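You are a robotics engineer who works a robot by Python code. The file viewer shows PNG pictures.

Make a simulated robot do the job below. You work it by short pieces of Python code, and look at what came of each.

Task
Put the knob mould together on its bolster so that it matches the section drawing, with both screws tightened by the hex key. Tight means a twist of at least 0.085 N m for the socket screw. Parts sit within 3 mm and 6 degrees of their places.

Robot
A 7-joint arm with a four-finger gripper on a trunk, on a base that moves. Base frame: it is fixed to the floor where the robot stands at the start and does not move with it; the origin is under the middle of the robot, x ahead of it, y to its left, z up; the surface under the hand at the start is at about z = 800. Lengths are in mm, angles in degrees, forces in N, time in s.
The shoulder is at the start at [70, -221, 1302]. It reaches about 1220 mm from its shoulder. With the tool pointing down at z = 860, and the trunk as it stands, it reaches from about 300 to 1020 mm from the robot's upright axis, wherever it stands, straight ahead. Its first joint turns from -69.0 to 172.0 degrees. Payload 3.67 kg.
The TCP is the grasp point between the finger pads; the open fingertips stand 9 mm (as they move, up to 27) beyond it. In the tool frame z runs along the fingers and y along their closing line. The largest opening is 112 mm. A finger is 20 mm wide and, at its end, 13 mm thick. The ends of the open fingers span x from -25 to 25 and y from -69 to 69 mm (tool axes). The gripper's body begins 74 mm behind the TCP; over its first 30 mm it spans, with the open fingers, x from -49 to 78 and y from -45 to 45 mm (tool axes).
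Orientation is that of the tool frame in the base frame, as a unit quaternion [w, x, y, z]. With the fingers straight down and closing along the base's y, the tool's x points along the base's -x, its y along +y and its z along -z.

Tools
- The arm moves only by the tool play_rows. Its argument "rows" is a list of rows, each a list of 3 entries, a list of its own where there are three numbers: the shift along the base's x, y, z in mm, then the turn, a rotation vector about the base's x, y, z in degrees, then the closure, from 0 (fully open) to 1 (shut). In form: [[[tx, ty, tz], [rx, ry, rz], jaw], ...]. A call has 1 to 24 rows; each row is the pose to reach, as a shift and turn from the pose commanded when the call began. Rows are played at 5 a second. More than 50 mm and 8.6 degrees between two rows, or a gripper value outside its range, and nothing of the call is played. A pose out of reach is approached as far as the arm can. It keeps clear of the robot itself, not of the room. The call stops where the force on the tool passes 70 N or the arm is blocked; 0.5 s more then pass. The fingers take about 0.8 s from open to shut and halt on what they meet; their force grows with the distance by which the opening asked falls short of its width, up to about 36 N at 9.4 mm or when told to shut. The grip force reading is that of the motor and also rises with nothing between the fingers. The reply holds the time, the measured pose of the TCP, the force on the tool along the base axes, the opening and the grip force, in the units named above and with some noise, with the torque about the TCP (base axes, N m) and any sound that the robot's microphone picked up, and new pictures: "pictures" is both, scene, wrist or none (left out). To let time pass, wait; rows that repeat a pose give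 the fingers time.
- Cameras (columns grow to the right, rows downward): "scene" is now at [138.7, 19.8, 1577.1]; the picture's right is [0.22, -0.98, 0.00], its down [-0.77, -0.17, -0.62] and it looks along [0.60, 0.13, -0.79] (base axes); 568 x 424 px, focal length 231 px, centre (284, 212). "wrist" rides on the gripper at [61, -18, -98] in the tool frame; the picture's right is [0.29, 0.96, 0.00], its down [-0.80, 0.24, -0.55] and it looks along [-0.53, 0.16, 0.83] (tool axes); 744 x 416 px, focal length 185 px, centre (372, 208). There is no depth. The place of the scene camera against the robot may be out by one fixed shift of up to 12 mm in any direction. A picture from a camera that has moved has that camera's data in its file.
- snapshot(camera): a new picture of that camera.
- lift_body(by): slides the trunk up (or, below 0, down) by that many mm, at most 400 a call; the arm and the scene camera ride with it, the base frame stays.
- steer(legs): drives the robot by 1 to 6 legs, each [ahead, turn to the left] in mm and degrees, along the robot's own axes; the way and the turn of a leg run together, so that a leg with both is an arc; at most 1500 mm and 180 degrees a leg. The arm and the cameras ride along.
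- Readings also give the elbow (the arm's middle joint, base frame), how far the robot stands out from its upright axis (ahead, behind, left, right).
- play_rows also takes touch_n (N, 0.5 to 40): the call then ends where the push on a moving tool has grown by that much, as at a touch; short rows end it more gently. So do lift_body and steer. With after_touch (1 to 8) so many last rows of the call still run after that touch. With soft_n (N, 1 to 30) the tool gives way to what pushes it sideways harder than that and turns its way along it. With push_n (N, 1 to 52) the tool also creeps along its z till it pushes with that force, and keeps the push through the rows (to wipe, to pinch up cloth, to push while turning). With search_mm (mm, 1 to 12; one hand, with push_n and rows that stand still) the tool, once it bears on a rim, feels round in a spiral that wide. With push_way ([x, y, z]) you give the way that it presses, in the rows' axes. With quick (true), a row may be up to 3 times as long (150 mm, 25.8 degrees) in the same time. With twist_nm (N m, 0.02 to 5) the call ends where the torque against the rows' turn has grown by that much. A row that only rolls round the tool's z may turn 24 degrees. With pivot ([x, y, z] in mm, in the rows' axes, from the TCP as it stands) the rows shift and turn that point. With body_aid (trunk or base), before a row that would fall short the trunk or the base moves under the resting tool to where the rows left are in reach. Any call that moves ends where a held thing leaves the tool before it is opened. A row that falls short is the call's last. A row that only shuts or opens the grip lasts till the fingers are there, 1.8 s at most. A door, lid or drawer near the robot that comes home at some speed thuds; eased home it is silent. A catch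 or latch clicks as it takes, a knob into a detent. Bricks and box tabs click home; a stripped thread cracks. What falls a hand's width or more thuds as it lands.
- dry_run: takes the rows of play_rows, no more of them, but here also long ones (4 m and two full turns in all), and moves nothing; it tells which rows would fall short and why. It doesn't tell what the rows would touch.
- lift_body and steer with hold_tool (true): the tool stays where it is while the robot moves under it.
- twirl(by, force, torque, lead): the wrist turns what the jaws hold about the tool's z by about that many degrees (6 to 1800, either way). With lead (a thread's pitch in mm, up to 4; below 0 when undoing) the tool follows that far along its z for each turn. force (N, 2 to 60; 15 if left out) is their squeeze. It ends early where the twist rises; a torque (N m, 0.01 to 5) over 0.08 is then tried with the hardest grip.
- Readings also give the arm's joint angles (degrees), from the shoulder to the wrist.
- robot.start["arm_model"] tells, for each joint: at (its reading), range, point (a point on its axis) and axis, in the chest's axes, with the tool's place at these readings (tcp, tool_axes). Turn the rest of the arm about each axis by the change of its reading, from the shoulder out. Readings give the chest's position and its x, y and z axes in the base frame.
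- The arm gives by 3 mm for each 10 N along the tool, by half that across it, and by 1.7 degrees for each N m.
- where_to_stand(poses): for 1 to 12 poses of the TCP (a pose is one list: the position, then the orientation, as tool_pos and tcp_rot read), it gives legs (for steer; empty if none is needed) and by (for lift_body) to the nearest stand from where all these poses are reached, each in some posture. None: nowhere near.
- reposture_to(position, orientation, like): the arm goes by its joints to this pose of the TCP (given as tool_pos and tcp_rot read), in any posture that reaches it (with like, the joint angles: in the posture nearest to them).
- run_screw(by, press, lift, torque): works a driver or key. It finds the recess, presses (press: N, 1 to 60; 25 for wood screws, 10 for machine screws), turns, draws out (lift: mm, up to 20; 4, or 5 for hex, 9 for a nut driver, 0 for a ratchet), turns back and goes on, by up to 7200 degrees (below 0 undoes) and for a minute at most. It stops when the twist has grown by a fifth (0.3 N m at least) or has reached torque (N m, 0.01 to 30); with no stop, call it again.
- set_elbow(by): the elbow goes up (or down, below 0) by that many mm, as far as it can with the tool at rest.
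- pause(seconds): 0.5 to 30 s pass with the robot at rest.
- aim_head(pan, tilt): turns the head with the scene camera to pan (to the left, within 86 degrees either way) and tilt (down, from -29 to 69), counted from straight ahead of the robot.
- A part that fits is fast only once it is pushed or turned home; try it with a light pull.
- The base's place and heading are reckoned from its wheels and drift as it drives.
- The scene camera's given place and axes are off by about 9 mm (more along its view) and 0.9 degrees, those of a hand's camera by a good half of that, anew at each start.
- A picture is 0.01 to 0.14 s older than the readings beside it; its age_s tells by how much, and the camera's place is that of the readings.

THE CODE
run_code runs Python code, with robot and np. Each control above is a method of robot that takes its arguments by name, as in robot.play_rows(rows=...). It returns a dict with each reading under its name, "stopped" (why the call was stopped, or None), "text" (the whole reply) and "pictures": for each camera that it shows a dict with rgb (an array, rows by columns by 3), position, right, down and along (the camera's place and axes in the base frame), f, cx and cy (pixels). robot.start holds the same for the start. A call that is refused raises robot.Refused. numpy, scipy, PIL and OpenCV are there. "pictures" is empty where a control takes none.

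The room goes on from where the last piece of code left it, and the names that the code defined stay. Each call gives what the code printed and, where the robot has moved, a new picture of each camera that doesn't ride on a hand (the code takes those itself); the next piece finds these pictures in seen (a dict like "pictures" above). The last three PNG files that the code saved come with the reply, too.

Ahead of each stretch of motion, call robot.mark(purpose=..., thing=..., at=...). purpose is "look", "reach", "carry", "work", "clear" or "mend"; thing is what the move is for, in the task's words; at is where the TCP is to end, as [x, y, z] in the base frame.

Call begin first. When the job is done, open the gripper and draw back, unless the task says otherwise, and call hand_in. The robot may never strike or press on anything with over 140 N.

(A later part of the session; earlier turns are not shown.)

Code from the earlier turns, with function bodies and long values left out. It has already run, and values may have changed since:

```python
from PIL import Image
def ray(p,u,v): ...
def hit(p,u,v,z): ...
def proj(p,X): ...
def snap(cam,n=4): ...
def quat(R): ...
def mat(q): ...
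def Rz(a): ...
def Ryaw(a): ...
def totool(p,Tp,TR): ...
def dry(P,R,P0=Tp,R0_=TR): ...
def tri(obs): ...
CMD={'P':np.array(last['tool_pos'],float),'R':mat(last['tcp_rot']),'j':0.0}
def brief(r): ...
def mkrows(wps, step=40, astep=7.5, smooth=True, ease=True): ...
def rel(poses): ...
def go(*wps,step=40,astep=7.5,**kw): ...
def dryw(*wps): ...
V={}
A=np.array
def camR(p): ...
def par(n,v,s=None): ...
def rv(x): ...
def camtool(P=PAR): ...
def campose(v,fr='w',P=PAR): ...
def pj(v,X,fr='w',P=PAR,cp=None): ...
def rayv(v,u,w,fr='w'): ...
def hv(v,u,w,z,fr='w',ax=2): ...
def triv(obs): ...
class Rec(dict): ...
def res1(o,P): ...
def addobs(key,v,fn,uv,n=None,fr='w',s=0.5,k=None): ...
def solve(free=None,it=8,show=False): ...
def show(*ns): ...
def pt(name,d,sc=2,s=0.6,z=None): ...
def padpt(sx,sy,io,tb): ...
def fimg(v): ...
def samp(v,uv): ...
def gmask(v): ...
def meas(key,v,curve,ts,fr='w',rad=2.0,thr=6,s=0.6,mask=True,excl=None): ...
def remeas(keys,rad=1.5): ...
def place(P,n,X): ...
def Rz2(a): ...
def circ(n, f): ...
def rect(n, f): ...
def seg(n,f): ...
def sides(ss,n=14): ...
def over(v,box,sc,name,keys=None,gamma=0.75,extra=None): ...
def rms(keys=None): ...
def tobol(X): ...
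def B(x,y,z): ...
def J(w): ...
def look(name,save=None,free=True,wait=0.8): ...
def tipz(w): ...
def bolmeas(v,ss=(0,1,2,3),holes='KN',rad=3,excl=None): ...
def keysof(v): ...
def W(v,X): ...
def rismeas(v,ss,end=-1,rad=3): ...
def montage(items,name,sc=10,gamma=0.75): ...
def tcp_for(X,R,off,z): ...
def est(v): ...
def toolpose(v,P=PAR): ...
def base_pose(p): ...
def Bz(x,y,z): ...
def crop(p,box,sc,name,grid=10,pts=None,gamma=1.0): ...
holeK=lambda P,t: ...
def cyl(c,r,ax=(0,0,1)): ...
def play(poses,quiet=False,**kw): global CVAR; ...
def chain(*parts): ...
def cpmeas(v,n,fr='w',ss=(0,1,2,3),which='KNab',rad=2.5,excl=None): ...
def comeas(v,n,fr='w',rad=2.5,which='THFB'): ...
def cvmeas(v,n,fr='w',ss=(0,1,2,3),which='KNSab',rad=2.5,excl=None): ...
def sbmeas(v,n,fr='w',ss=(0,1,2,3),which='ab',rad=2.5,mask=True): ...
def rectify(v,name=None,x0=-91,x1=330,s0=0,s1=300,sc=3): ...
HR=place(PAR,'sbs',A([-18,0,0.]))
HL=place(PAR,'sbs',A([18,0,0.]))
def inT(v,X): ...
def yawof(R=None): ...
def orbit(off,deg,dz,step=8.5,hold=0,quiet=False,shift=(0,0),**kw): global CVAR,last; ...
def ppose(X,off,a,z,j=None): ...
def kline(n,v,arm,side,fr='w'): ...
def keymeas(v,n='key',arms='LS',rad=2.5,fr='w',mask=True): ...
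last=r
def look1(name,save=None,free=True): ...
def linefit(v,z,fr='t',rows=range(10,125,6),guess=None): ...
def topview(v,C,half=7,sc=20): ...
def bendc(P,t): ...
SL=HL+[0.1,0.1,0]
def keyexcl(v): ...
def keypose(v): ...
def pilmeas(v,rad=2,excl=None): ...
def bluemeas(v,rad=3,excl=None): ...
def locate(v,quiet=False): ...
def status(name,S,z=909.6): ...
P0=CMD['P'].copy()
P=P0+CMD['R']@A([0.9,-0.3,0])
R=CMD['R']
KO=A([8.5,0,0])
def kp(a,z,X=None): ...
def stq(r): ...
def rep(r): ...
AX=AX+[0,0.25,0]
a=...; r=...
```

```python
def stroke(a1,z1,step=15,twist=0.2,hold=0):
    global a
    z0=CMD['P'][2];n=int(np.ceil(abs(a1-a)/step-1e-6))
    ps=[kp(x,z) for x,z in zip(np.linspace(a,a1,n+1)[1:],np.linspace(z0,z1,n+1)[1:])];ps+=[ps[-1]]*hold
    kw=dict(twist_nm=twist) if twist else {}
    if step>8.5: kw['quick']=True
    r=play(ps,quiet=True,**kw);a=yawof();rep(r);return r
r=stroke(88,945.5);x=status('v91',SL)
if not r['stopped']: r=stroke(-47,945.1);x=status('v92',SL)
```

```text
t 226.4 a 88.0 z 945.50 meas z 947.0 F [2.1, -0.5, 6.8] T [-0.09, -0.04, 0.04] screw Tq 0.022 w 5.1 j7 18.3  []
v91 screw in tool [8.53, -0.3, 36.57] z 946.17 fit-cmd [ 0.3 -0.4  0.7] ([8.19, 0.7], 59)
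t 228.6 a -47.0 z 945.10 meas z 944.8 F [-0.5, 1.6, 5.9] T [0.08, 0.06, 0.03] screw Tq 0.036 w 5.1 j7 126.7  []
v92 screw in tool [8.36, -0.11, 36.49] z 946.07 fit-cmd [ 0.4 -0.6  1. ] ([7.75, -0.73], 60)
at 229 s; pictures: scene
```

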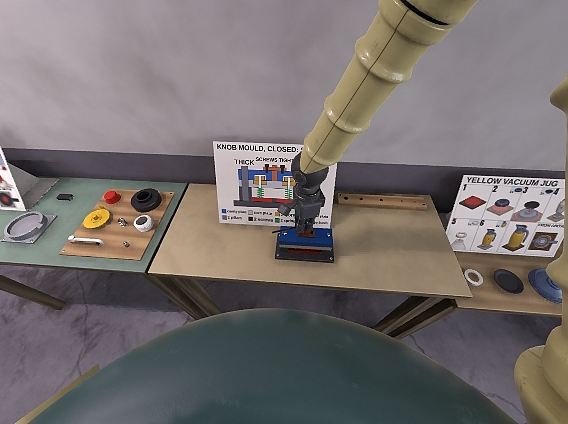

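```python
print(last['elbow'],last['joint angles'])
def back(a1,zin,lift=6.5,step=24):
    global a
    z0=CMD['P'][2];zu=z0+lift;n=int(np.ceil((a1-a-3)/step))
    ps=[kp(a+2,z0+3),kp(a+3,zu)]+[kp(x,zu) for x in np.linspace(a+3,a1,n+1)[1:]]+[kp(a1,zu-1.2),kp(a1,zin+2),kp(a1-1,zin)]
    r=play(ps,quiet=True,quick=True);a=yawof();rep(r);return r
r=back(256,946.2,lift=7.5);x=status('v93',SL);print(last['elbow'],last['joint angles'])
```

```text
[556.7, 8.5, 1599.9] [138.3, -8.9, 29.7, 121.5, -38.1, -21.6, 126.7]
t 232.6 a 255.0 z 946.20 meas z 945.5 F [0.2, -0.3, -0.2] T [0.02, 0.0, 0.0] screw Tq 0.002 w 5.1 j7 -144.4  []
v93 screw in tool [8.42, -0.11, 36.93] z 946.54 fit-cmd [ 0.7 -0.4  0.3] ([7.97, -0.91], 53)
[726.3, -189.1, 1419.9] [112.9, 18.3, 57.2, 122.2, -83.0, -58.0, -144.4]
at 233 s; pictures: scene
```

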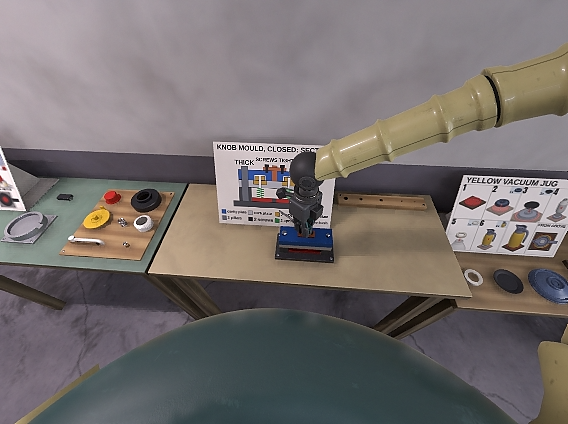

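```python
def stroke(a1,z1,step=15,twist=0.2,hold=0,ko=None):
    global a,KO
    z0=CMD['P'][2];n=int(np.ceil(abs(a1-a)/step-1e-6));k0=KO[0];ps=[]
    for f in np.linspace(0,1,n+1)[1:]:
        KO=A([k0+((ko or k0)-k0)*min(1,2*f),0,0]);ps.append(kp(a+(a1-a)*f,z0+(z1-z0)*f))
    ps+=[ps[-1]]*hold
    kw=dict(twist_nm=twist) if twist else {}
    if step>8.5: kw['quick']=True
    r=play(ps,quiet=True,**kw);a=yawof();rep(r);return r
r=stroke(-10,945.0,ko=9.5,twist=0.15);x=status('v94',SL);print(last['elbow'])
```

```text
t 236.6 a -10.0 z 945.00 meas z 944.4 F [-3.6, 1.1, 4.4] T [0.03, 0.21, 0.0] screw Tq 0.004 w 5.1 j7 105.4  []
v94 screw in tool [8.4, -0.01, 35.47] z 945.04 fit-cmd [-0.4 -0.4  0. ] ([8.37, -0.69], 57)
[618.8, -54.9, 1568.2]
at 237 s; pictures: scene
```

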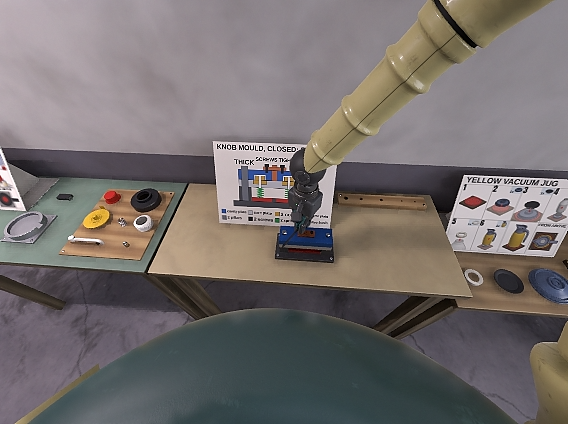

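```python
KO=A([8.5,0,0]);NV=[95]
def st(S):
    NV[0]+=1;return status('v%d'%NV[0],S)
def cycle(S,step=15,twist=0.12,span=240):
    global ZB
    r=back(a+span+3,ZB+0.3,lift=7)
    if r['stopped'] or r['wrist_force'][2]>3.5: print('not in');st(S);return False
    ZB-=span/360
    r=stroke(a-span-2,ZB-0.2,step=step,twist=twist);st(S)
    return not r['stopped']
ZB=945.6
for i in range(3):
    if not cycle(SL): break
```

```text
t 240.0 a 232.0 z 945.90 meas z 944.1 F [-1.1, 0.5, -0.2] T [-0.01, 0.02, 0.0] screw Tq -0.01 w 5.1 j7 -120.7  []
t 243.8 a -10.0 z 944.73 meas z 944.0 F [-0.6, 0.0, 3.3] T [-0.03, 0.04, 0.02] screw Tq 0.019 w 5.1 j7 109.2  []
v96 screw in tool [8.36, 0.02, 34.92] z 944.55 fit-cmd [ 0.3 -0.5 -0.2] ([8.47, -0.65], 56)
t 247.2 a 232.0 z 945.23 meas z 944.8 F [-0.8, 0.7, 0.3] T [0.03, -0.02, 0.01] screw Tq 0.001 w 5.1 j7 -120.7  []
t 251.0 a -10.0 z 944.07 meas z 943.9 F [0.8, -1.1, 1.3] T [-0.04, 0.0, 0.02] screw Tq 0.012 w 5.1 j7 112.0  []
v97 screw in tool [8.37, 0.05, 34.25] z 943.89 fit-cmd [ 0.3 -0.5 -0.2] ([8.49, -0.75], 57)
t 254.4 a 232.0 z 944.57 meas z 943.2 F [0.6, 0.0, 1.5] T [-0.01, 0.0, -0.01] screw Tq -0.006 w 5.1 j7 -120.4  []
t 258.3 a -10.0 z 943.40 meas z 943.6 F [-0.1, 0.7, 0.8] T [0.07, 0.03, 0.01] screw Tq 0.016 w 5.1 j7 114.3  []
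v98 screw in tool [8.45, 0.15, 33.74] z 943.38 fit-cmd [ 0.4 -0.7 -0. ] ([8.5, -0.78], 56)
at 258 s; pictures: scene
```

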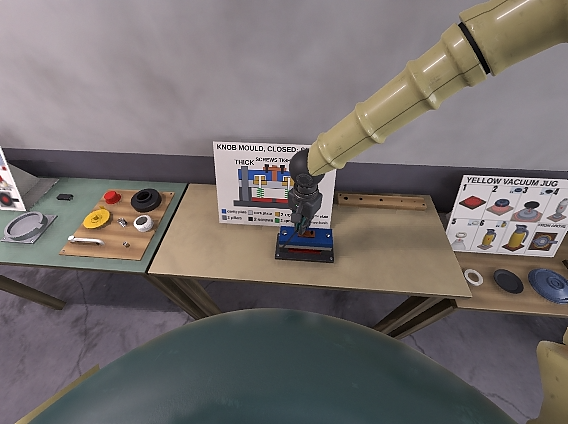

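```python
for i in range(4):
    if not cycle(SL,step=10.2,twist=0.1): break
print(last['text'])
```

```text
t 261.8 a 232.0 z 943.90 meas z 942.4 F [0.5, -2.6, 1.3] T [-0.07, 0.02, -0.03] screw Tq -0.013 w 5.1 j7 -120.4  []
t 266.9 a -10.0 z 942.73 meas z 941.4 F [1.3, -2.2, 3.4] T [-0.11, -0.07, 0.02] screw Tq 0.004 w 5.1 j7 115.6  []
v99 screw in tool [8.48, 0.07, 32.89] z 942.5 fit-cmd [ 0.5 -0.6 -0.2] ([8.59, -0.65], 58)
t 270.5 a 232.0 z 943.23 meas z 941.6 F [-0.5, 0.1, 0.7] T [-0.01, 0.06, -0.01] screw Tq -0.014 w 5.1 j7 -120.1  []
t 274.2 a 82.1 z 942.70 meas z 942.7 F [-1.3, 1.3, 0.5] T [0.05, 0.0, -0.02] screw Tq -0.008 w 5.1 j7 27.5 stopped in row 16: the torque grew by the amount asked; the commanded pose is now the measured one []
v100 screw in tool [8.21, 0.26, 32.31] z 941.92 fit-cmd [ 1.1 -0.  -0.8] ([7.62, -4.74], 55)
time: 274.2
tool_pos: [616.0, 224.4, 942.7]
tcp_rot: [0.0, -0.657, 0.754, 0.001]
wrist_force: [-1.3, 1.3, 0.5]
torque: [0.05, 0.0, -0.02]
grip_width: 5.1
grasp_force: 33.8
joint angles: [115.4, 14.7, 54.4, 120.2, -80.1, -54.1, 27.5]
elbow: [712.5, -159.7, 1442.1]
joints allow a turn about the tool's z of: [180.0, -200.0]
trunk travel left (down, up): [-690.0, 150.0]
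robot x, y, heading: [104.3, 13.3, 15.4]
stands out: [632.0, 280.0, 300.0, 413.0]
chest position: [108.1, 14.2, 1240.1]
chest axes: [[0.9646, 0.2639, -0.0001], [-0.2639, 0.9646, 0.0001], [0.0001, 0.0, 1.0]]
head pan, tilt: [12.5, 51.9]
stopped in row 16: the torque grew by the amount asked; the commanded pose is now the measured one
at 274 s; pictures: scene
```

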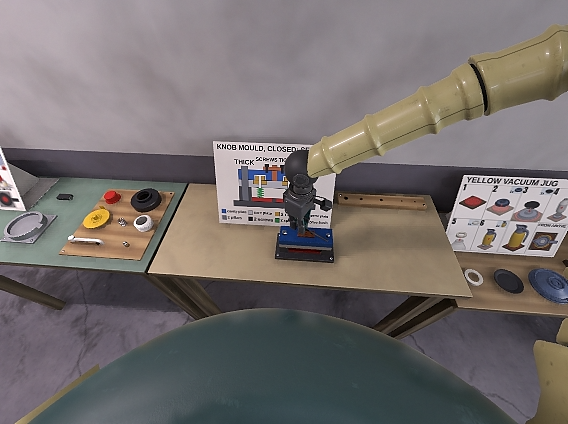

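```python
def tighten(goal=0.25,da=1.5,nmax=14):
    global a
    for i in range(nmax):
        r=orbit(KO,-da,0,step=da,quiet=True);a=yawof();rep(r)
        if stq(r)>=goal or r['stopped']: break
    return r
r=tighten();st(SL)
```

```text
t 274.7 a 80.6 z 942.70 meas z 942.7 F [0.3, 0.5, 1.8] T [0.01, -0.01, 0.05] screw Tq 0.048 w 5.1 j7 28.9  []
t 275.1 a 79.1 z 942.70 meas z 942.7 F [0.4, -0.1, 0.3] T [-0.01, 0.0, 0.05] screw Tq 0.047 w 5.1 j7 30.2  []
t 275.5 a 77.6 z 942.70 meas z 943.1 F [0.4, -0.8, 0.3] T [-0.09, 0.03, 0.15] screw Tq 0.145 w 5.1 j7 31.4  []
t 275.9 a 76.1 z 942.70 meas z 943.1 F [1.2, 0.0, 0.7] T [-0.09, 0.01, 0.15] screw Tq 0.14 w 5.1 j7 33.0  []
t 276.4 a 74.6 z 942.70 meas z 943.1 F [0.5, 0.3, 0.2] T [0.0, 0.05, 0.15] screw Tq 0.147 w 5.1 j7 34.6  []
t 276.9 a 73.1 z 942.70 meas z 942.6 F [0.1, 0.6, 1.1] T [-0.04, 0.07, 0.15] screw Tq 0.151 w 5.1 j7 35.8  []
t 277.4 a 71.6 z 942.70 meas z 942.6 F [0.0, 1.4, 0.8] T [-0.06, 0.1, 0.21] screw Tq 0.214 w 5.1 j7 37.3  []
t 277.8 a 70.1 z 942.70 meas z 942.6 F [1.2, 0.0, 0.5] T [-0.06, 0.07, 0.24] screw Tq 0.23 w 5.1 j7 38.7  []
t 278.4 a 68.6 z 942.70 meas z 942.1 F [-0.3, 0.8, -0.8] T [-0.03, 0.07, 0.14] screw Tq 0.145 w 5.1 j7 40.3  []
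t 278.8 a 67.1 z 942.70 meas z 942.1 F [0.5, 0.6, 0.1] T [-0.09, 0.11, 0.24] screw Tq 0.238 w 5.1 j7 41.7  []
t 279.4 a 65.6 z 942.70 meas z 941.7 F [1.7, 2.6, 0.4] T [-0.05, 0.03, 0.25] screw Tq 0.246 w 5.1 j7 43.1  []
t 279.9 a 64.1 z 942.70 meas z 941.9 F [2.3, 2.6, 1.4] T [-0.01, 0.04, 0.28] screw Tq 0.272 w 5.1 j7 44.8  []
v101 screw in tool [9.01, 0.05, 32.76] z 942.39 fit-cmd [ 1.1  0.7 -0.3] ([9.94, -5.56], 20)
at 280 s; pictures: scene
```

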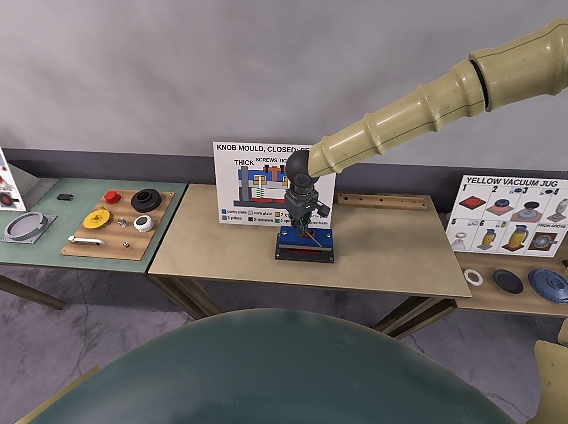

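```python
row1=[topview(v,HR+[0,0,11.3]) for v in('v91','v100','v101','v65','v73','v98')]
Image.fromarray(np.hstack(row1)).save('b.png')
montage([('v99',(330,0,470,200)),('v101',(330,0,470,200))],'a.png',sc=5,gamma=0.7)
```

```text
at 280 s; pictures: b.png, a.png
```

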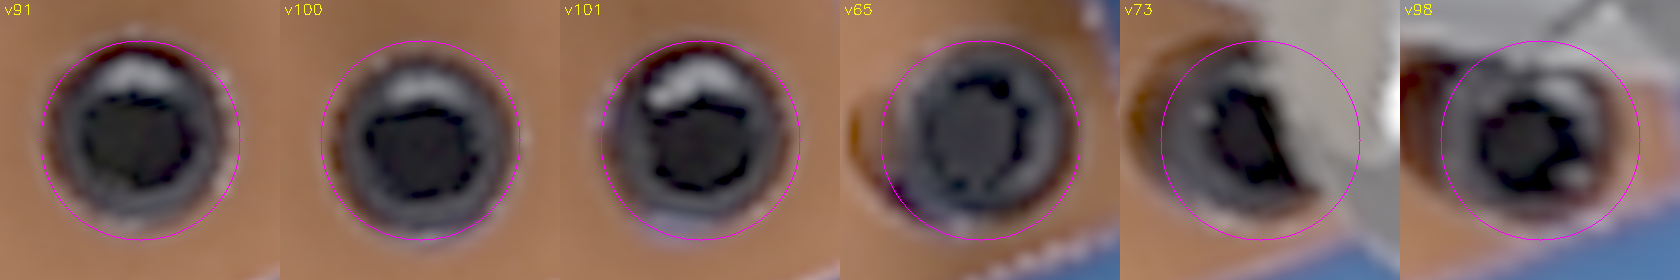

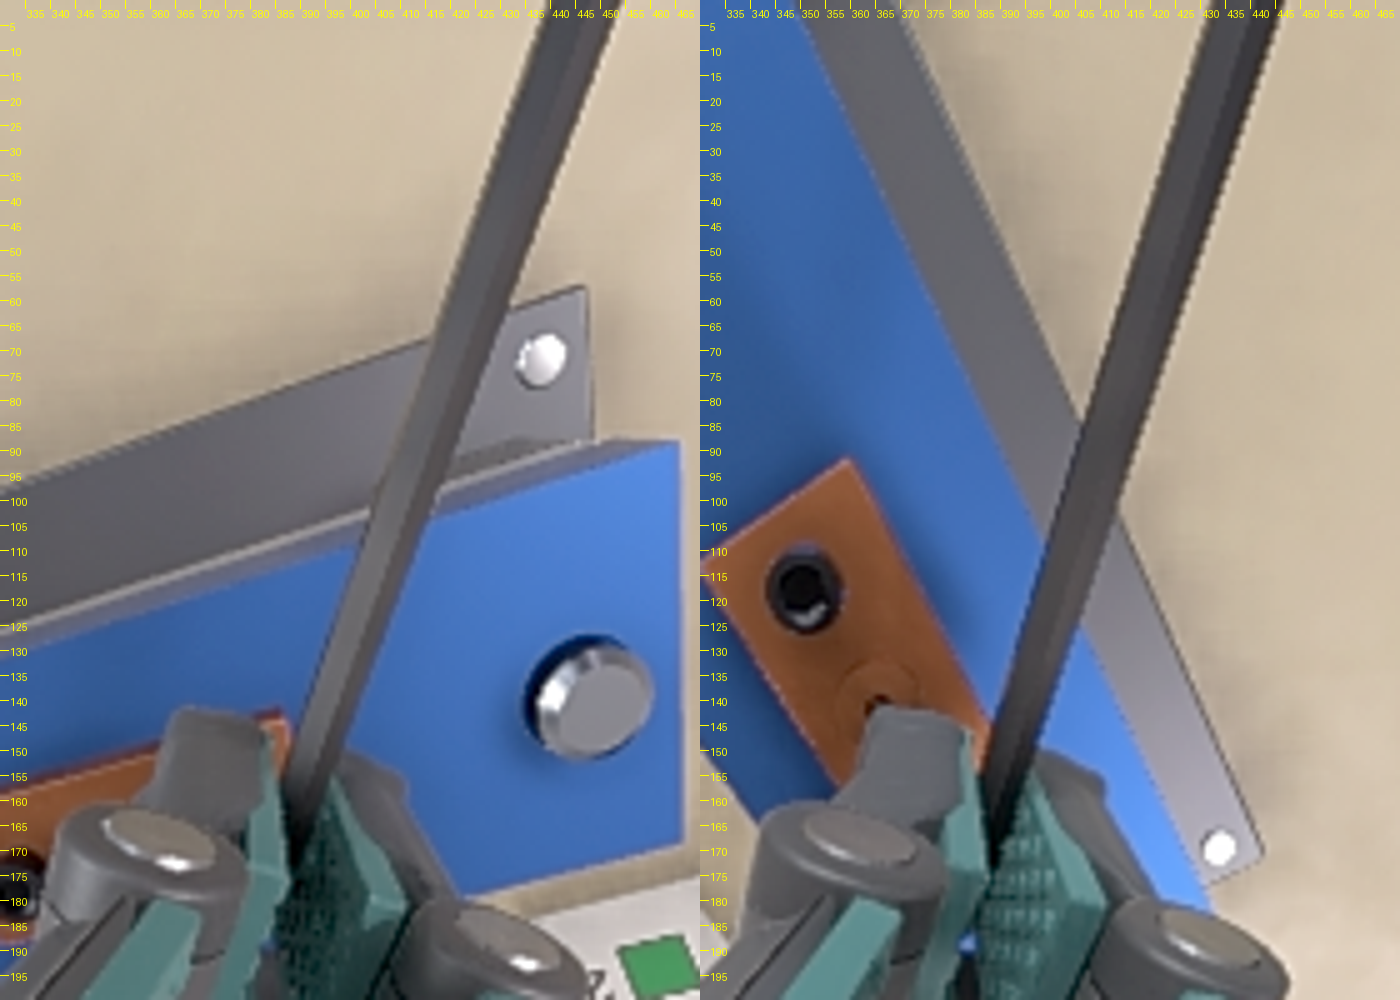

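```python
CMD['P']=CMD['P']+[0.9,0.3,-0.4];CVAR=A([.15,.15,.15])
AXL=CMD['P']+CMD['R']@KO;SR=HR+[0,-0.1,0];AX=SR.copy()
robot.mark(purpose='carry',thing='hex key',at=kp(248,953.5)[0].tolist())
z0=CMD['P'][2]
ps=[kp(a+5,z0,AXL),kp(a+5.5,z0+4,AXL),kp(a+7,z0+13,AXL)]
for f in np.linspace(0,1,10)[1:]: ps.append(kp(a+7+(248-a-7)*f,958-2*f,AXL+(AX-AXL)*f))
ps.append(kp(248,953.5))
r=play(ps,quick=True);a=yawof()
look('v102');locate('v102');print(inT('v102',SR+[0,0,11.3]),keypose('v102'))
montage([('v99',(370,0,470,200)),('v102',(370,0,470,200))],'a.png',sc=5,gamma=0.7);NV[0]=102
```

```text
t 282.9 pos [627.0, 174.1, 953.5] cmd [626.7 174.9 953.5] rerr [0.0, 0.0, -0.02] F [-1.0, 0.2, -0.2] T [0.02, 0.01, 0.03] w 5.1 gf 34.5 q [110.4, 24.7, 60.0, 124.2, -85.5, -62.4, -139.1] stop None
   > joints allow a turn about the tool's z of: [360.0, -30.0]
v102 tp [ 0.3 -0.8  0. ] [0.0, 0.0, -0.02] cam [-0.6  0.2  0.3] [0.03, 0.05, -0.08] fit [0.  0.5 0.4] [0.13, 0.01, 0.01]
{('cvsR', 'v102'): (35, 0.15, 0.64), ('ptK', 'v102'): (28, -0.09, 0.2)}
[ 8.1  0.  44.3] ([7.76, -4.05], 53)
at 283 s; pictures: scene, a.png
```

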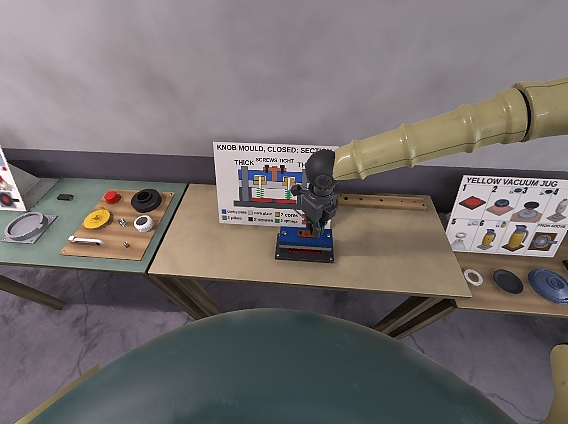

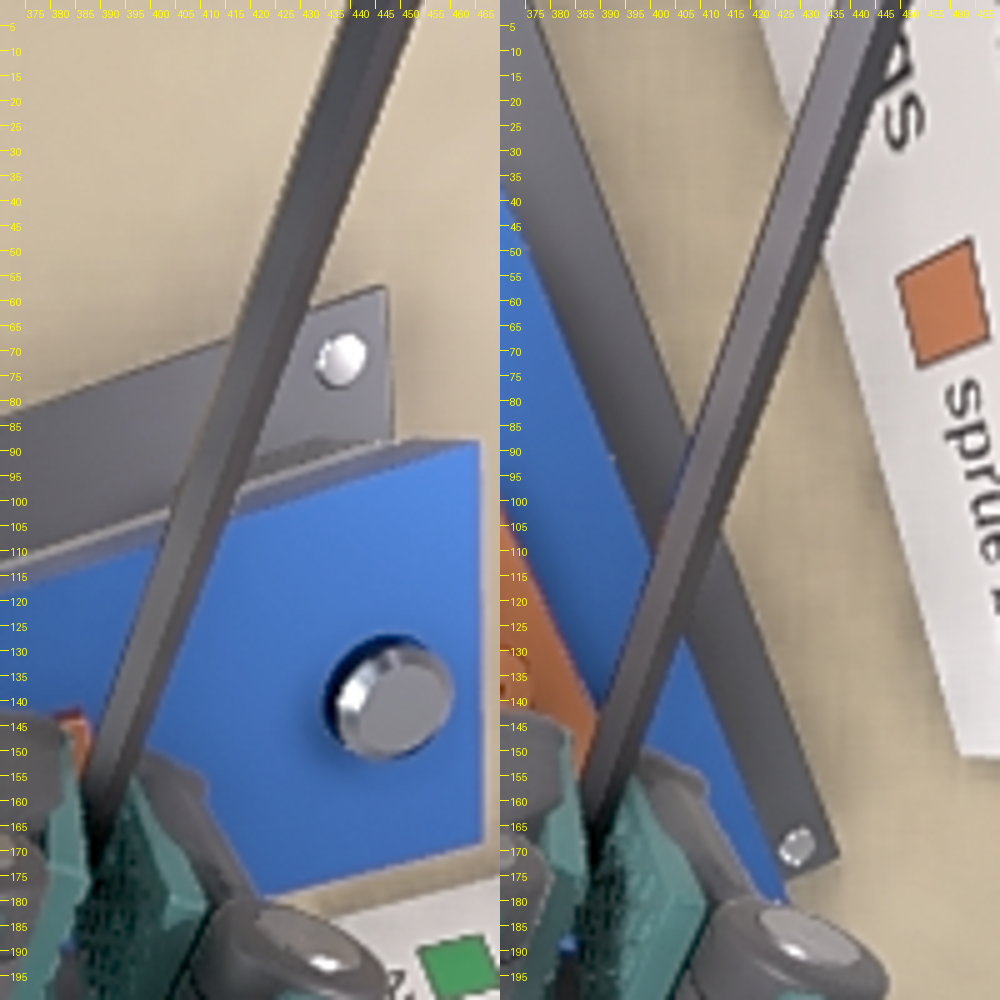

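```python
import inspect
robot.mark(purpose='work',thing='screw',at=kp(a,946.5)[0].tolist())
r=play([kp(a,951.5),kp(a,950),kp(a,949.0)],quiet=True);rep(r)
for i in range(5):
    r=play([kp(a-7,947.8),kp(a-14,947.8)],quiet=True);a-=14;rep(r)
    if r['stopped'] or r['wrist_force'][2]<2 or r['wrist_force'][2]>12: break
st(SR)
```

```text
t 283.6 a 248.0 z 949.00 meas z 948.6 F [0.2, -0.6, -0.1] T [0.0, -0.01, 0.02] screw Tq 0.023 w 5.1 j7 -138.8  []
t 284.4 a 234.0 z 947.80 meas z 948.9 F [-0.7, -0.8, 3.9] T [0.03, 0.06, -0.01] screw Tq -0.011 w 5.1 j7 -125.1  []
t 285.1 a 220.0 z 947.80 meas z 948.3 F [0.3, -1.3, 3.2] T [-0.03, -0.03, 0.05] screw Tq 0.06 w 5.1 j7 -110.9  []
t 285.8 a 206.0 z 947.80 meas z 949.3 F [0.3, -1.4, 4.0] T [-0.04, -0.02, -0.02] screw Tq -0.008 w 5.1 j7 -96.5  []
t 286.5 a 192.0 z 947.80 meas z 948.2 F [-0.2, -0.4, 3.8] T [-0.05, -0.06, -0.03] screw Tq -0.027 w 5.1 j7 -82.2  []
t 287.2 a 178.0 z 947.80 meas z 949.2 F [0.4, 0.0, 3.8] T [0.03, -0.07, 0.0] screw Tq -0.0 w 5.1 j7 -67.9  []
v103 screw in tool [8.92, 0.01, 39.27] z 948.83 fit-cmd [-0.6 -0.1  1. ] ([7.17, -3.42], 59)
at 287 s; pictures: scene
```

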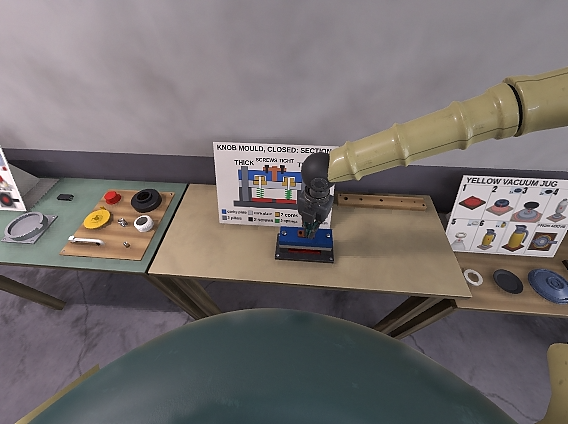

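```python
print(list(V.keys())[-30:])
p=V['v103'];print(pj('v103',[SR[0],SR[1],909.6]))
```

```text
['v73', 'v74', 'v75', 'v76', 'v77', 'v78', 'v79', 'v80', 'v81', 'v82', 'v83', 'v84', 'v85', 'v86', 'v87', 'v88', 'v89', 'v90', 'v91', 'v92', 'v93', 'v94', 'v96', 'v97', 'v98', 'v99', 'v100', 'v101', 'v102', 'v103']
[379.8 163. ]
at 287 s; pictures: none, as the robot has not moved
```

```python
montage([('v102',(355,135,405,190)),('v103',(355,135,405,190))],'m.png',sc=14)
for v in ['v88','v89','v90','v91','v92','v93','v94']:
    print(v,V[v]['cmd']['P'],np.round(np.degrees(np.arctan2(V[v]['cmd']['R'][1,0],V[v]['cmd']['R'][0,0])),1))
```

```text
v88 [612.6 208.4 949. ] 73.0
v89 [610.7 209.3 947.8] 59.0
v90 [608.9 211.  945.6] 43.0
v91 [615.4 225.3 945.5] -92.0
v92 [620.9 210.6 945.1] 133.0
v93 [612.9 208.6 946.2] 75.0
v94 [624.4 215.2 945. ] 170.0
at 287 s; pictures: m.png
```

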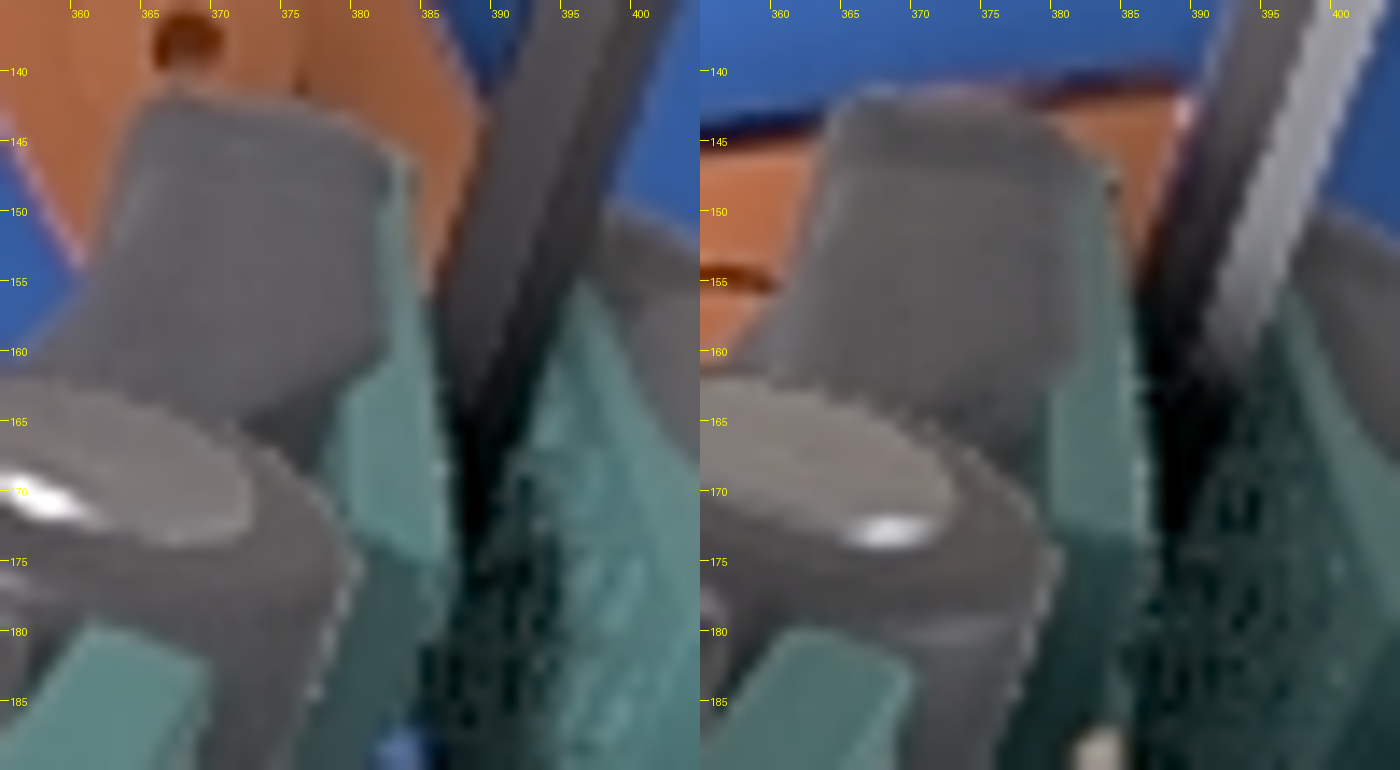

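```python
for v in ['v87','v88','v89','v90','v91','v92','v93','v94','v96','v97','v98','v99','v100','v101','v102','v103']:
    S=SR if v in('v102','v103') else (SL if 'SL' in globals() else HL)
    try:
        tp=toolpose(v)[0]
        print(v,'yaw',round(yawof(V[v]['cmd']['R']),1) if yawof.__code__.co_argcount else '',keypose(v),'screw in tool',np.round(inT(v,[S[0],S[1],909.6]),2),'z',round(tp[2],2),'fit-cmd',np.round(tp-V[v]['cmd']['P'],2))
    except Exception as e: print(v,e)
Image.fromarray(V['v103']['rgb']).resize((1488,832),Image.BICUBIC).save('w.png')
crop(seen['scene'],(270,195,350,265),12,'s.png',gamma=0.7)
```

```text
v87 yaw 253.0 ([8.46, 2.35], 55) screw in tool [ 9.9 -0.4 41. ] z 950.6 fit-cmd [ 0.4 -0.8 -0.4]
v88 yaw 253.0 ([8.3, 2.07], 51) screw in tool [ 8.2  0.1 39.6] z 949.13 fit-cmd [ 0.4 -0.   0.1]
v89 yaw 239.0 ([7.55, 1.06], 52) screw in tool [ 8.4 -0.2 38. ] z 947.51 fit-cmd [ 0.6 -0.4 -0.3]
v90 yaw 223.0 ([6.97, 0.35], 55) screw in tool [ 8.2  0.1 37. ] z 946.53 fit-cmd [ 0.5 -0.3  0.9]
v91 yaw 88.0 ([8.19, 0.7], 59) screw in tool [ 8.5 -0.3 36.6] z 946.17 fit-cmd [ 0.3 -0.5  0.7]
v92 yaw -47.0 ([7.75, -0.73], 60) screw in tool [ 8.4 -0.1 36.5] z 946.07 fit-cmd [ 0.4 -0.6  1. ]
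v93 yaw 255.0 ([7.97, -0.91], 53) screw in tool [ 8.4 -0.1 36.9] z 946.54 fit-cmd [ 0.7 -0.4  0.3]
v94 yaw -10.0 ([8.37, -0.69], 57) screw in tool [ 8.4 -0.  35.5] z 945.04 fit-cmd [-0.4 -0.4  0. ]
v96 yaw -10.0 ([8.47, -0.65], 56) screw in tool [ 8.4  0.  34.9] z 944.55 fit-cmd [ 0.3 -0.5 -0.2]
v97 yaw -10.0 ([8.49, -0.75], 57) screw in tool [ 8.4  0.1 34.2] z 943.89 fit-cmd [ 0.3 -0.5 -0.2]
v98 yaw -10.0 ([8.5, -0.78], 56) screw in tool [ 8.4  0.1 33.7] z 943.38 fit-cmd [ 0.4 -0.7 -0. ]
v99 yaw -10.0 ([8.59, -0.65], 58) screw in tool [ 8.5  0.1 32.9] z 942.5 fit-cmd [ 0.5 -0.7 -0.2]
v100 yaw 82.1 ([7.62, -4.74], 55) screw in tool [ 8.2  0.3 32.3] z 941.92 fit-cmd [ 1.1 -0.  -0.8]
v101 yaw 64.1 ([9.94, -5.56], 20) screw in tool [ 9.   0.1 32.8] z 942.39 fit-cmd [ 1.1  0.7 -0.3]
v102 yaw 248.0 ([7.76, -4.05], 53) screw in tool [ 8.1  0.  44.3] z 953.87 fit-cmd [0.  0.5 0.4]
v103 yaw 178.0 ([7.17, -3.42], 59) screw in tool [ 8.9  0.  39.3] z 948.83 fit-cmd [-0.6 -0.1  1. ]
at 287 s; pictures: w.png, s.png
```

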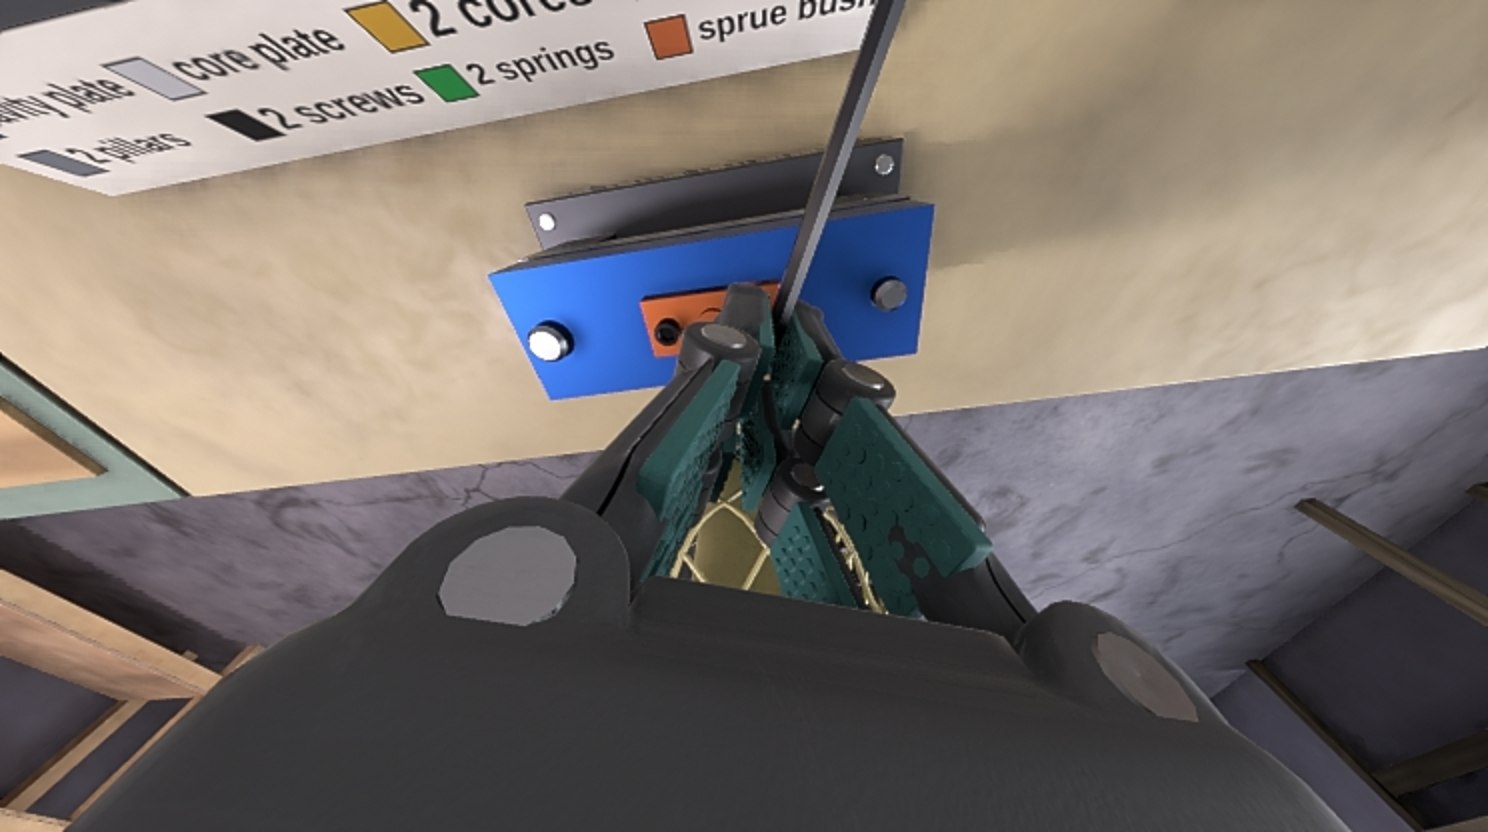

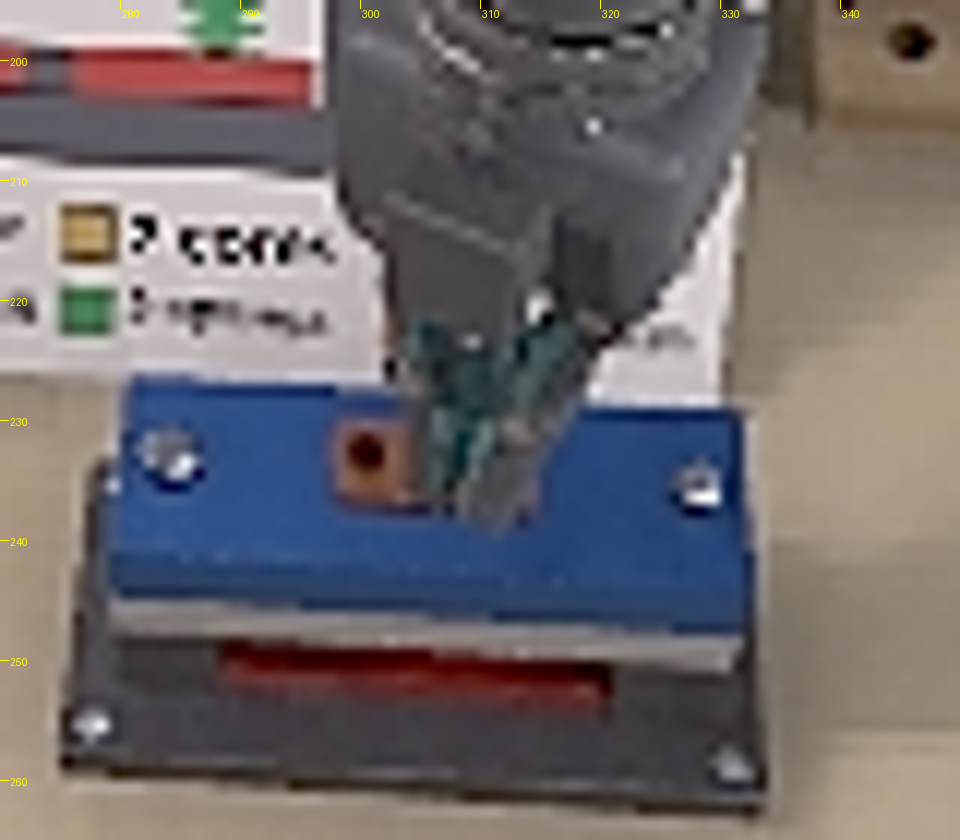

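```python
montage([(v,(360,110,415,185)) for v in ['v88','v99','v102','v103']],'m.png',sc=8)
montage([(v,(385,0,460,110)) for v in ['v88','v99','v102','v103']],'m2.png',sc=6)
print([ (v,V[v]['w']) for v in ['v87','v88','v99','v100','v101','v102','v103']])
```

```text
[('v87', 5.1), ('v88', 5.1), ('v99', 5.1), ('v100', 5.1), ('v101', 5.1), ('v102', 5.1), ('v103', 5.1)]
at 287 s; pictures: m.png, m2.png
```

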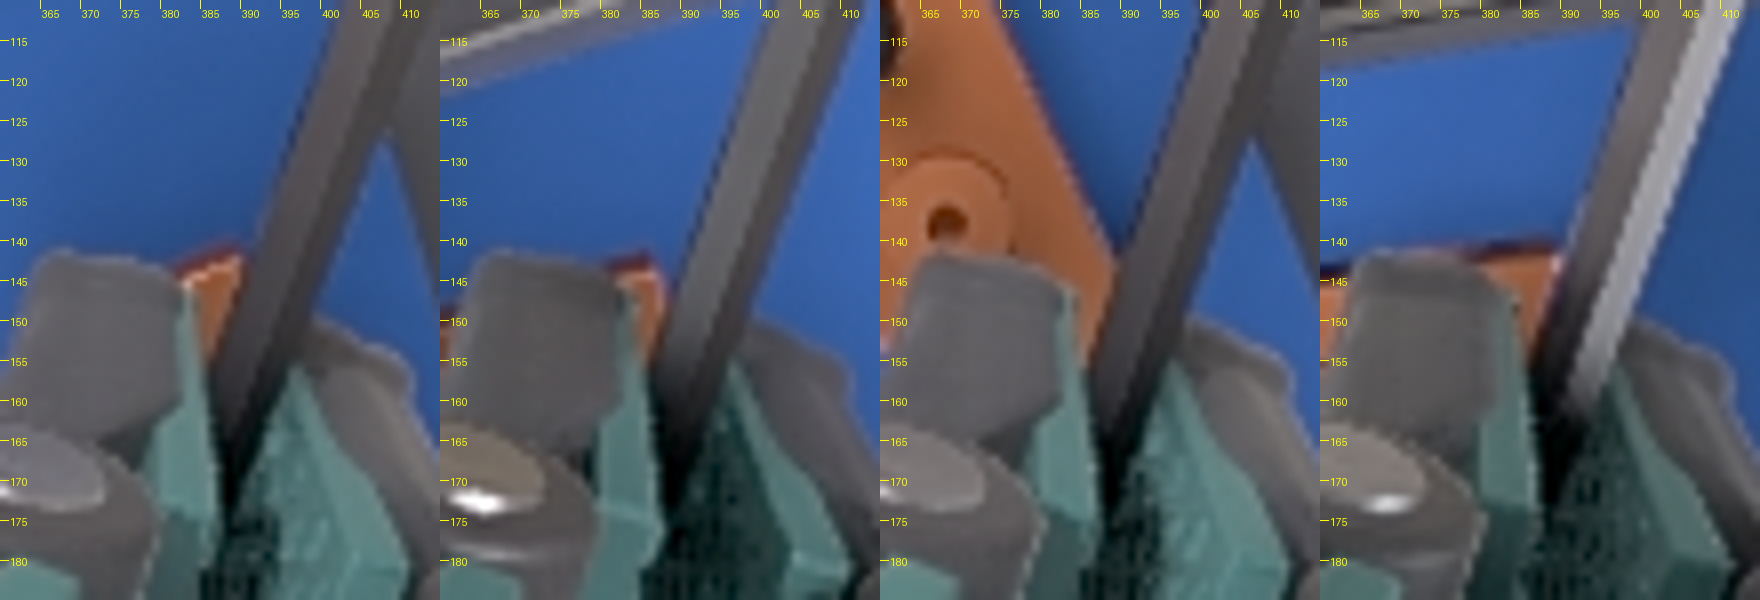

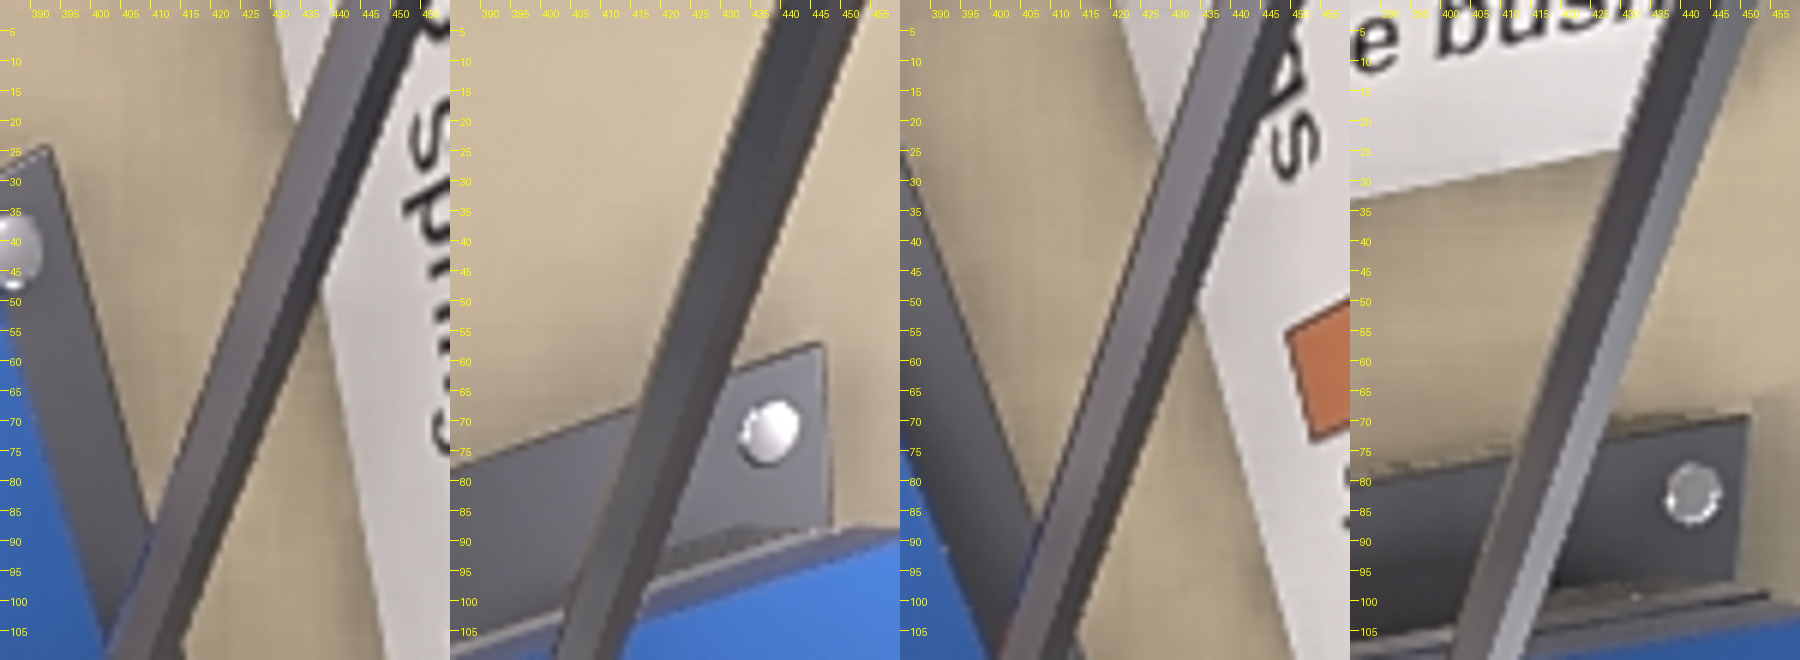

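```python
AX=SR+A([0.3,0,0])
r=play([kp(a,949.9),kp(a-8,949.9),kp(a-16,949.9),kp(a-24,949.7),kp(a-28,948.7),kp(a-32,947.6)],quiet=True);a-=32;rep(r)
st(SR)
```

```text
t 288.8 a 146.0 z 947.60 meas z 948.6 F [-0.5, 0.1, 0.1] T [-0.01, 0.01, -0.01] screw Tq -0.008 w 5.1 j7 -36.7  []
v104 screw in tool [8.65, 0.14, 39.0] z 948.56 fit-cmd [-0.4  0.3  1. ] ([7.4, -2.19], 59)
at 289 s; pictures: scene
```

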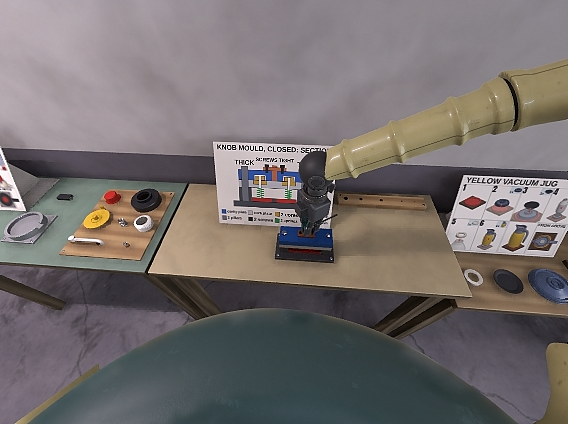

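```python
r=play([kp(a-7,946.8),kp(a-14,946.1),kp(a-21,945.7)],quiet=True);a-=21;rep(r)
st(SR)
```

```text
t 289.8 a 125.0 z 945.70 meas z 945.9 F [-0.2, 1.2, 1.0] T [0.06, 0.0, 0.01] screw Tq 0.006 w 5.1 j7 -15.8  []
v105 screw in tool [8.59, 0.06, 36.47] z 946.07 fit-cmd [-0.4  0.   0.4] ([7.66, -2.54], 58)
at 290 s; pictures: scene
```

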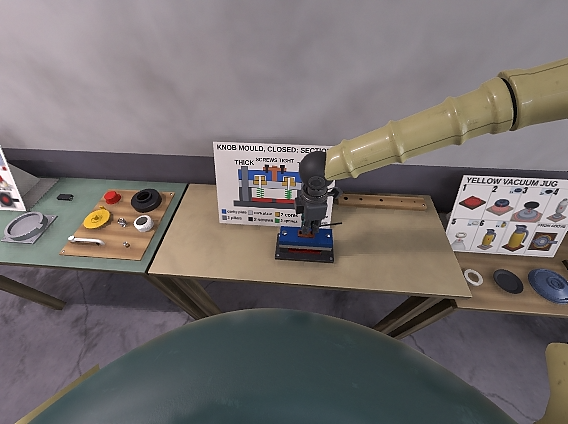

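```python
AX=SR+A([0.3,0.1,0])
r=stroke(-10,945.4);st(SR)
ZB=945.6
if not r['stopped']:
    for i in range(2):
        if not cycle(SR): break
```

```text
t 292.0 a -10.0 z 945.40 meas z 945.9 F [2.3, -3.2, 4.6] T [-0.09, -0.07, 0.06] screw Tq 0.037 w 5.1 j7 115.6  []
v106 screw in tool [8.47, -0.17, 36.23] z 945.83 fit-cmd [-0.3  0.1  0.4] ([8.15, -2.44], 51)
t 295.6 a 232.0 z 945.90 meas z 946.1 F [-0.2, -1.3, -0.2] T [-0.07, -0.01, -0.03] screw Tq -0.025 w 5.1 j7 -123.0  []
t 299.3 a -10.0 z 944.73 meas z 945.6 F [2.5, 0.0, 1.0] T [-0.01, -0.1, 0.0] screw Tq 0.004 w 5.1 j7 116.0  []
v107 screw in tool [8.45, -0.17, 35.54] z 945.15 fit-cmd [-0.4  0.1  0.4] ([8.14, -1.63], 54)
t 302.9 a 232.0 z 945.23 meas z 945.3 F [0.3, -2.3, 3.3] T [-0.07, -0.05, 0.0] screw Tq 0.014 w 5.1 j7 -122.8  []
t 306.6 a -10.0 z 944.07 meas z 945.0 F [0.0, 0.4, 0.8] T [0.02, 0.01, -0.02] screw Tq -0.017 w 5.1 j7 116.4  []
v108 screw in tool [8.55, -0.12, 34.9] z 944.48 fit-cmd [-0.2  0.   0.4] ([8.4, -1.05], 54)
at 307 s; pictures: scene
```

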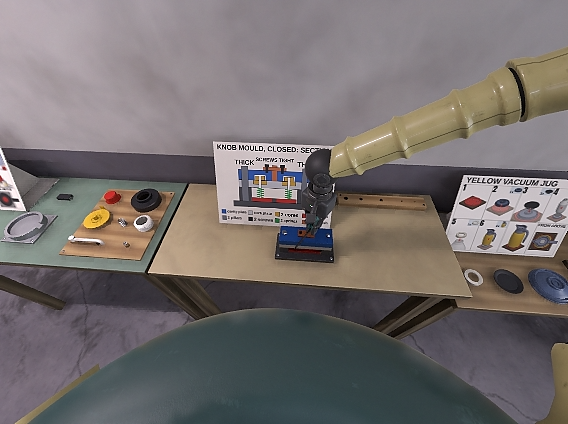

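```python
AX=SR+A([0.35,0.0,0])
for stp in (15,15,12):
    ok=cycle(SR,step=stp,twist=0.12 if stp==15 else 0.1)
    if not ok: break
```

```text
t 310.1 a 232.0 z 944.57 meas z 944.3 F [-0.5, -1.7, 0.8] T [-0.07, -0.03, 0.01] screw Tq 0.016 w 5.1 j7 -122.7  []
t 313.9 a -10.0 z 943.40 meas z 944.5 F [1.1, -1.1, 4.3] T [-0.02, 0.0, -0.01] screw Tq -0.018 w 5.1 j7 116.8  []
v109 screw in tool [8.54, -0.06, 34.18] z 943.78 fit-cmd [-0.3  0.   0.4] ([8.51, -0.74], 55)
t 317.4 a 232.0 z 943.90 meas z 944.7 F [0.7, -1.0, 0.2] T [-0.08, -0.01, 0.0] screw Tq 0.01 w 5.1 j7 -122.6  []
t 321.5 a -10.0 z 942.73 meas z 943.4 F [2.2, -1.5, 0.5] T [-0.07, -0.05, 0.0] screw Tq -0.009 w 5.1 j7 117.4  []
v110 screw in tool [8.56, -0.09, 33.66] z 943.29 fit-cmd [-0.4  0.2  0.6] ([8.36, -0.81], 55)
t 324.9 a 232.0 z 943.23 meas z 943.1 F [1.1, -1.5, 0.6] T [-0.05, -0.03, -0.01] screw Tq 0.005 w 5.1 j7 -122.8  []
t 329.5 a -10.0 z 942.07 meas z 942.3 F [0.5, -0.5, 2.5] T [0.01, 0.01, 0.01] screw Tq 0.007 w 5.1 j7 117.6  []
v111 screw in tool [8.66, -0.01, 32.91] z 942.52 fit-cmd [-0.2 -0.1  0.5] ([8.33, -0.74], 53)
at 329 s; pictures: scene
```

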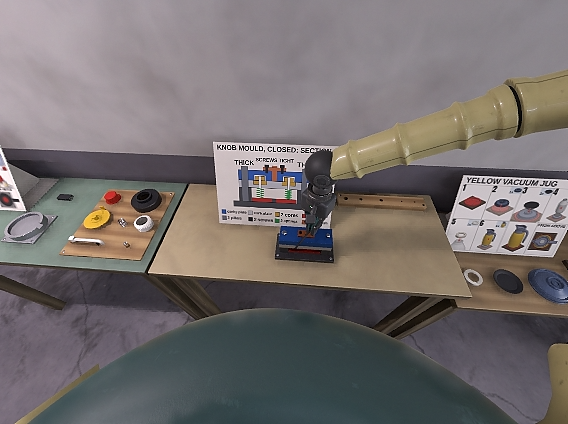

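```python
ok=cycle(SR,step=10.2,twist=0.1);print(ok)
```

```text
t 332.9 a 232.0 z 942.57 meas z 942.3 F [-1.2, -1.1, 1.8] T [-0.06, 0.05, 0.01] screw Tq 0.008 w 5.1 j7 -122.5  []
t 337.1 a 57.6 z 941.70 meas z 941.7 F [-0.4, 1.4, 0.0] T [0.04, 0.02, -0.04] screw Tq -0.031 w 5.1 j7 50.7 stopped in row 19: the torque grew by the amount asked; the commanded pose is now the measured one []
v112 screw in tool [8.89, -0.09, 33.12] z 942.71 fit-cmd [1.2 0.6 1. ] ([7.84, -4.72], 54)
False
at 337 s; pictures: scene
```

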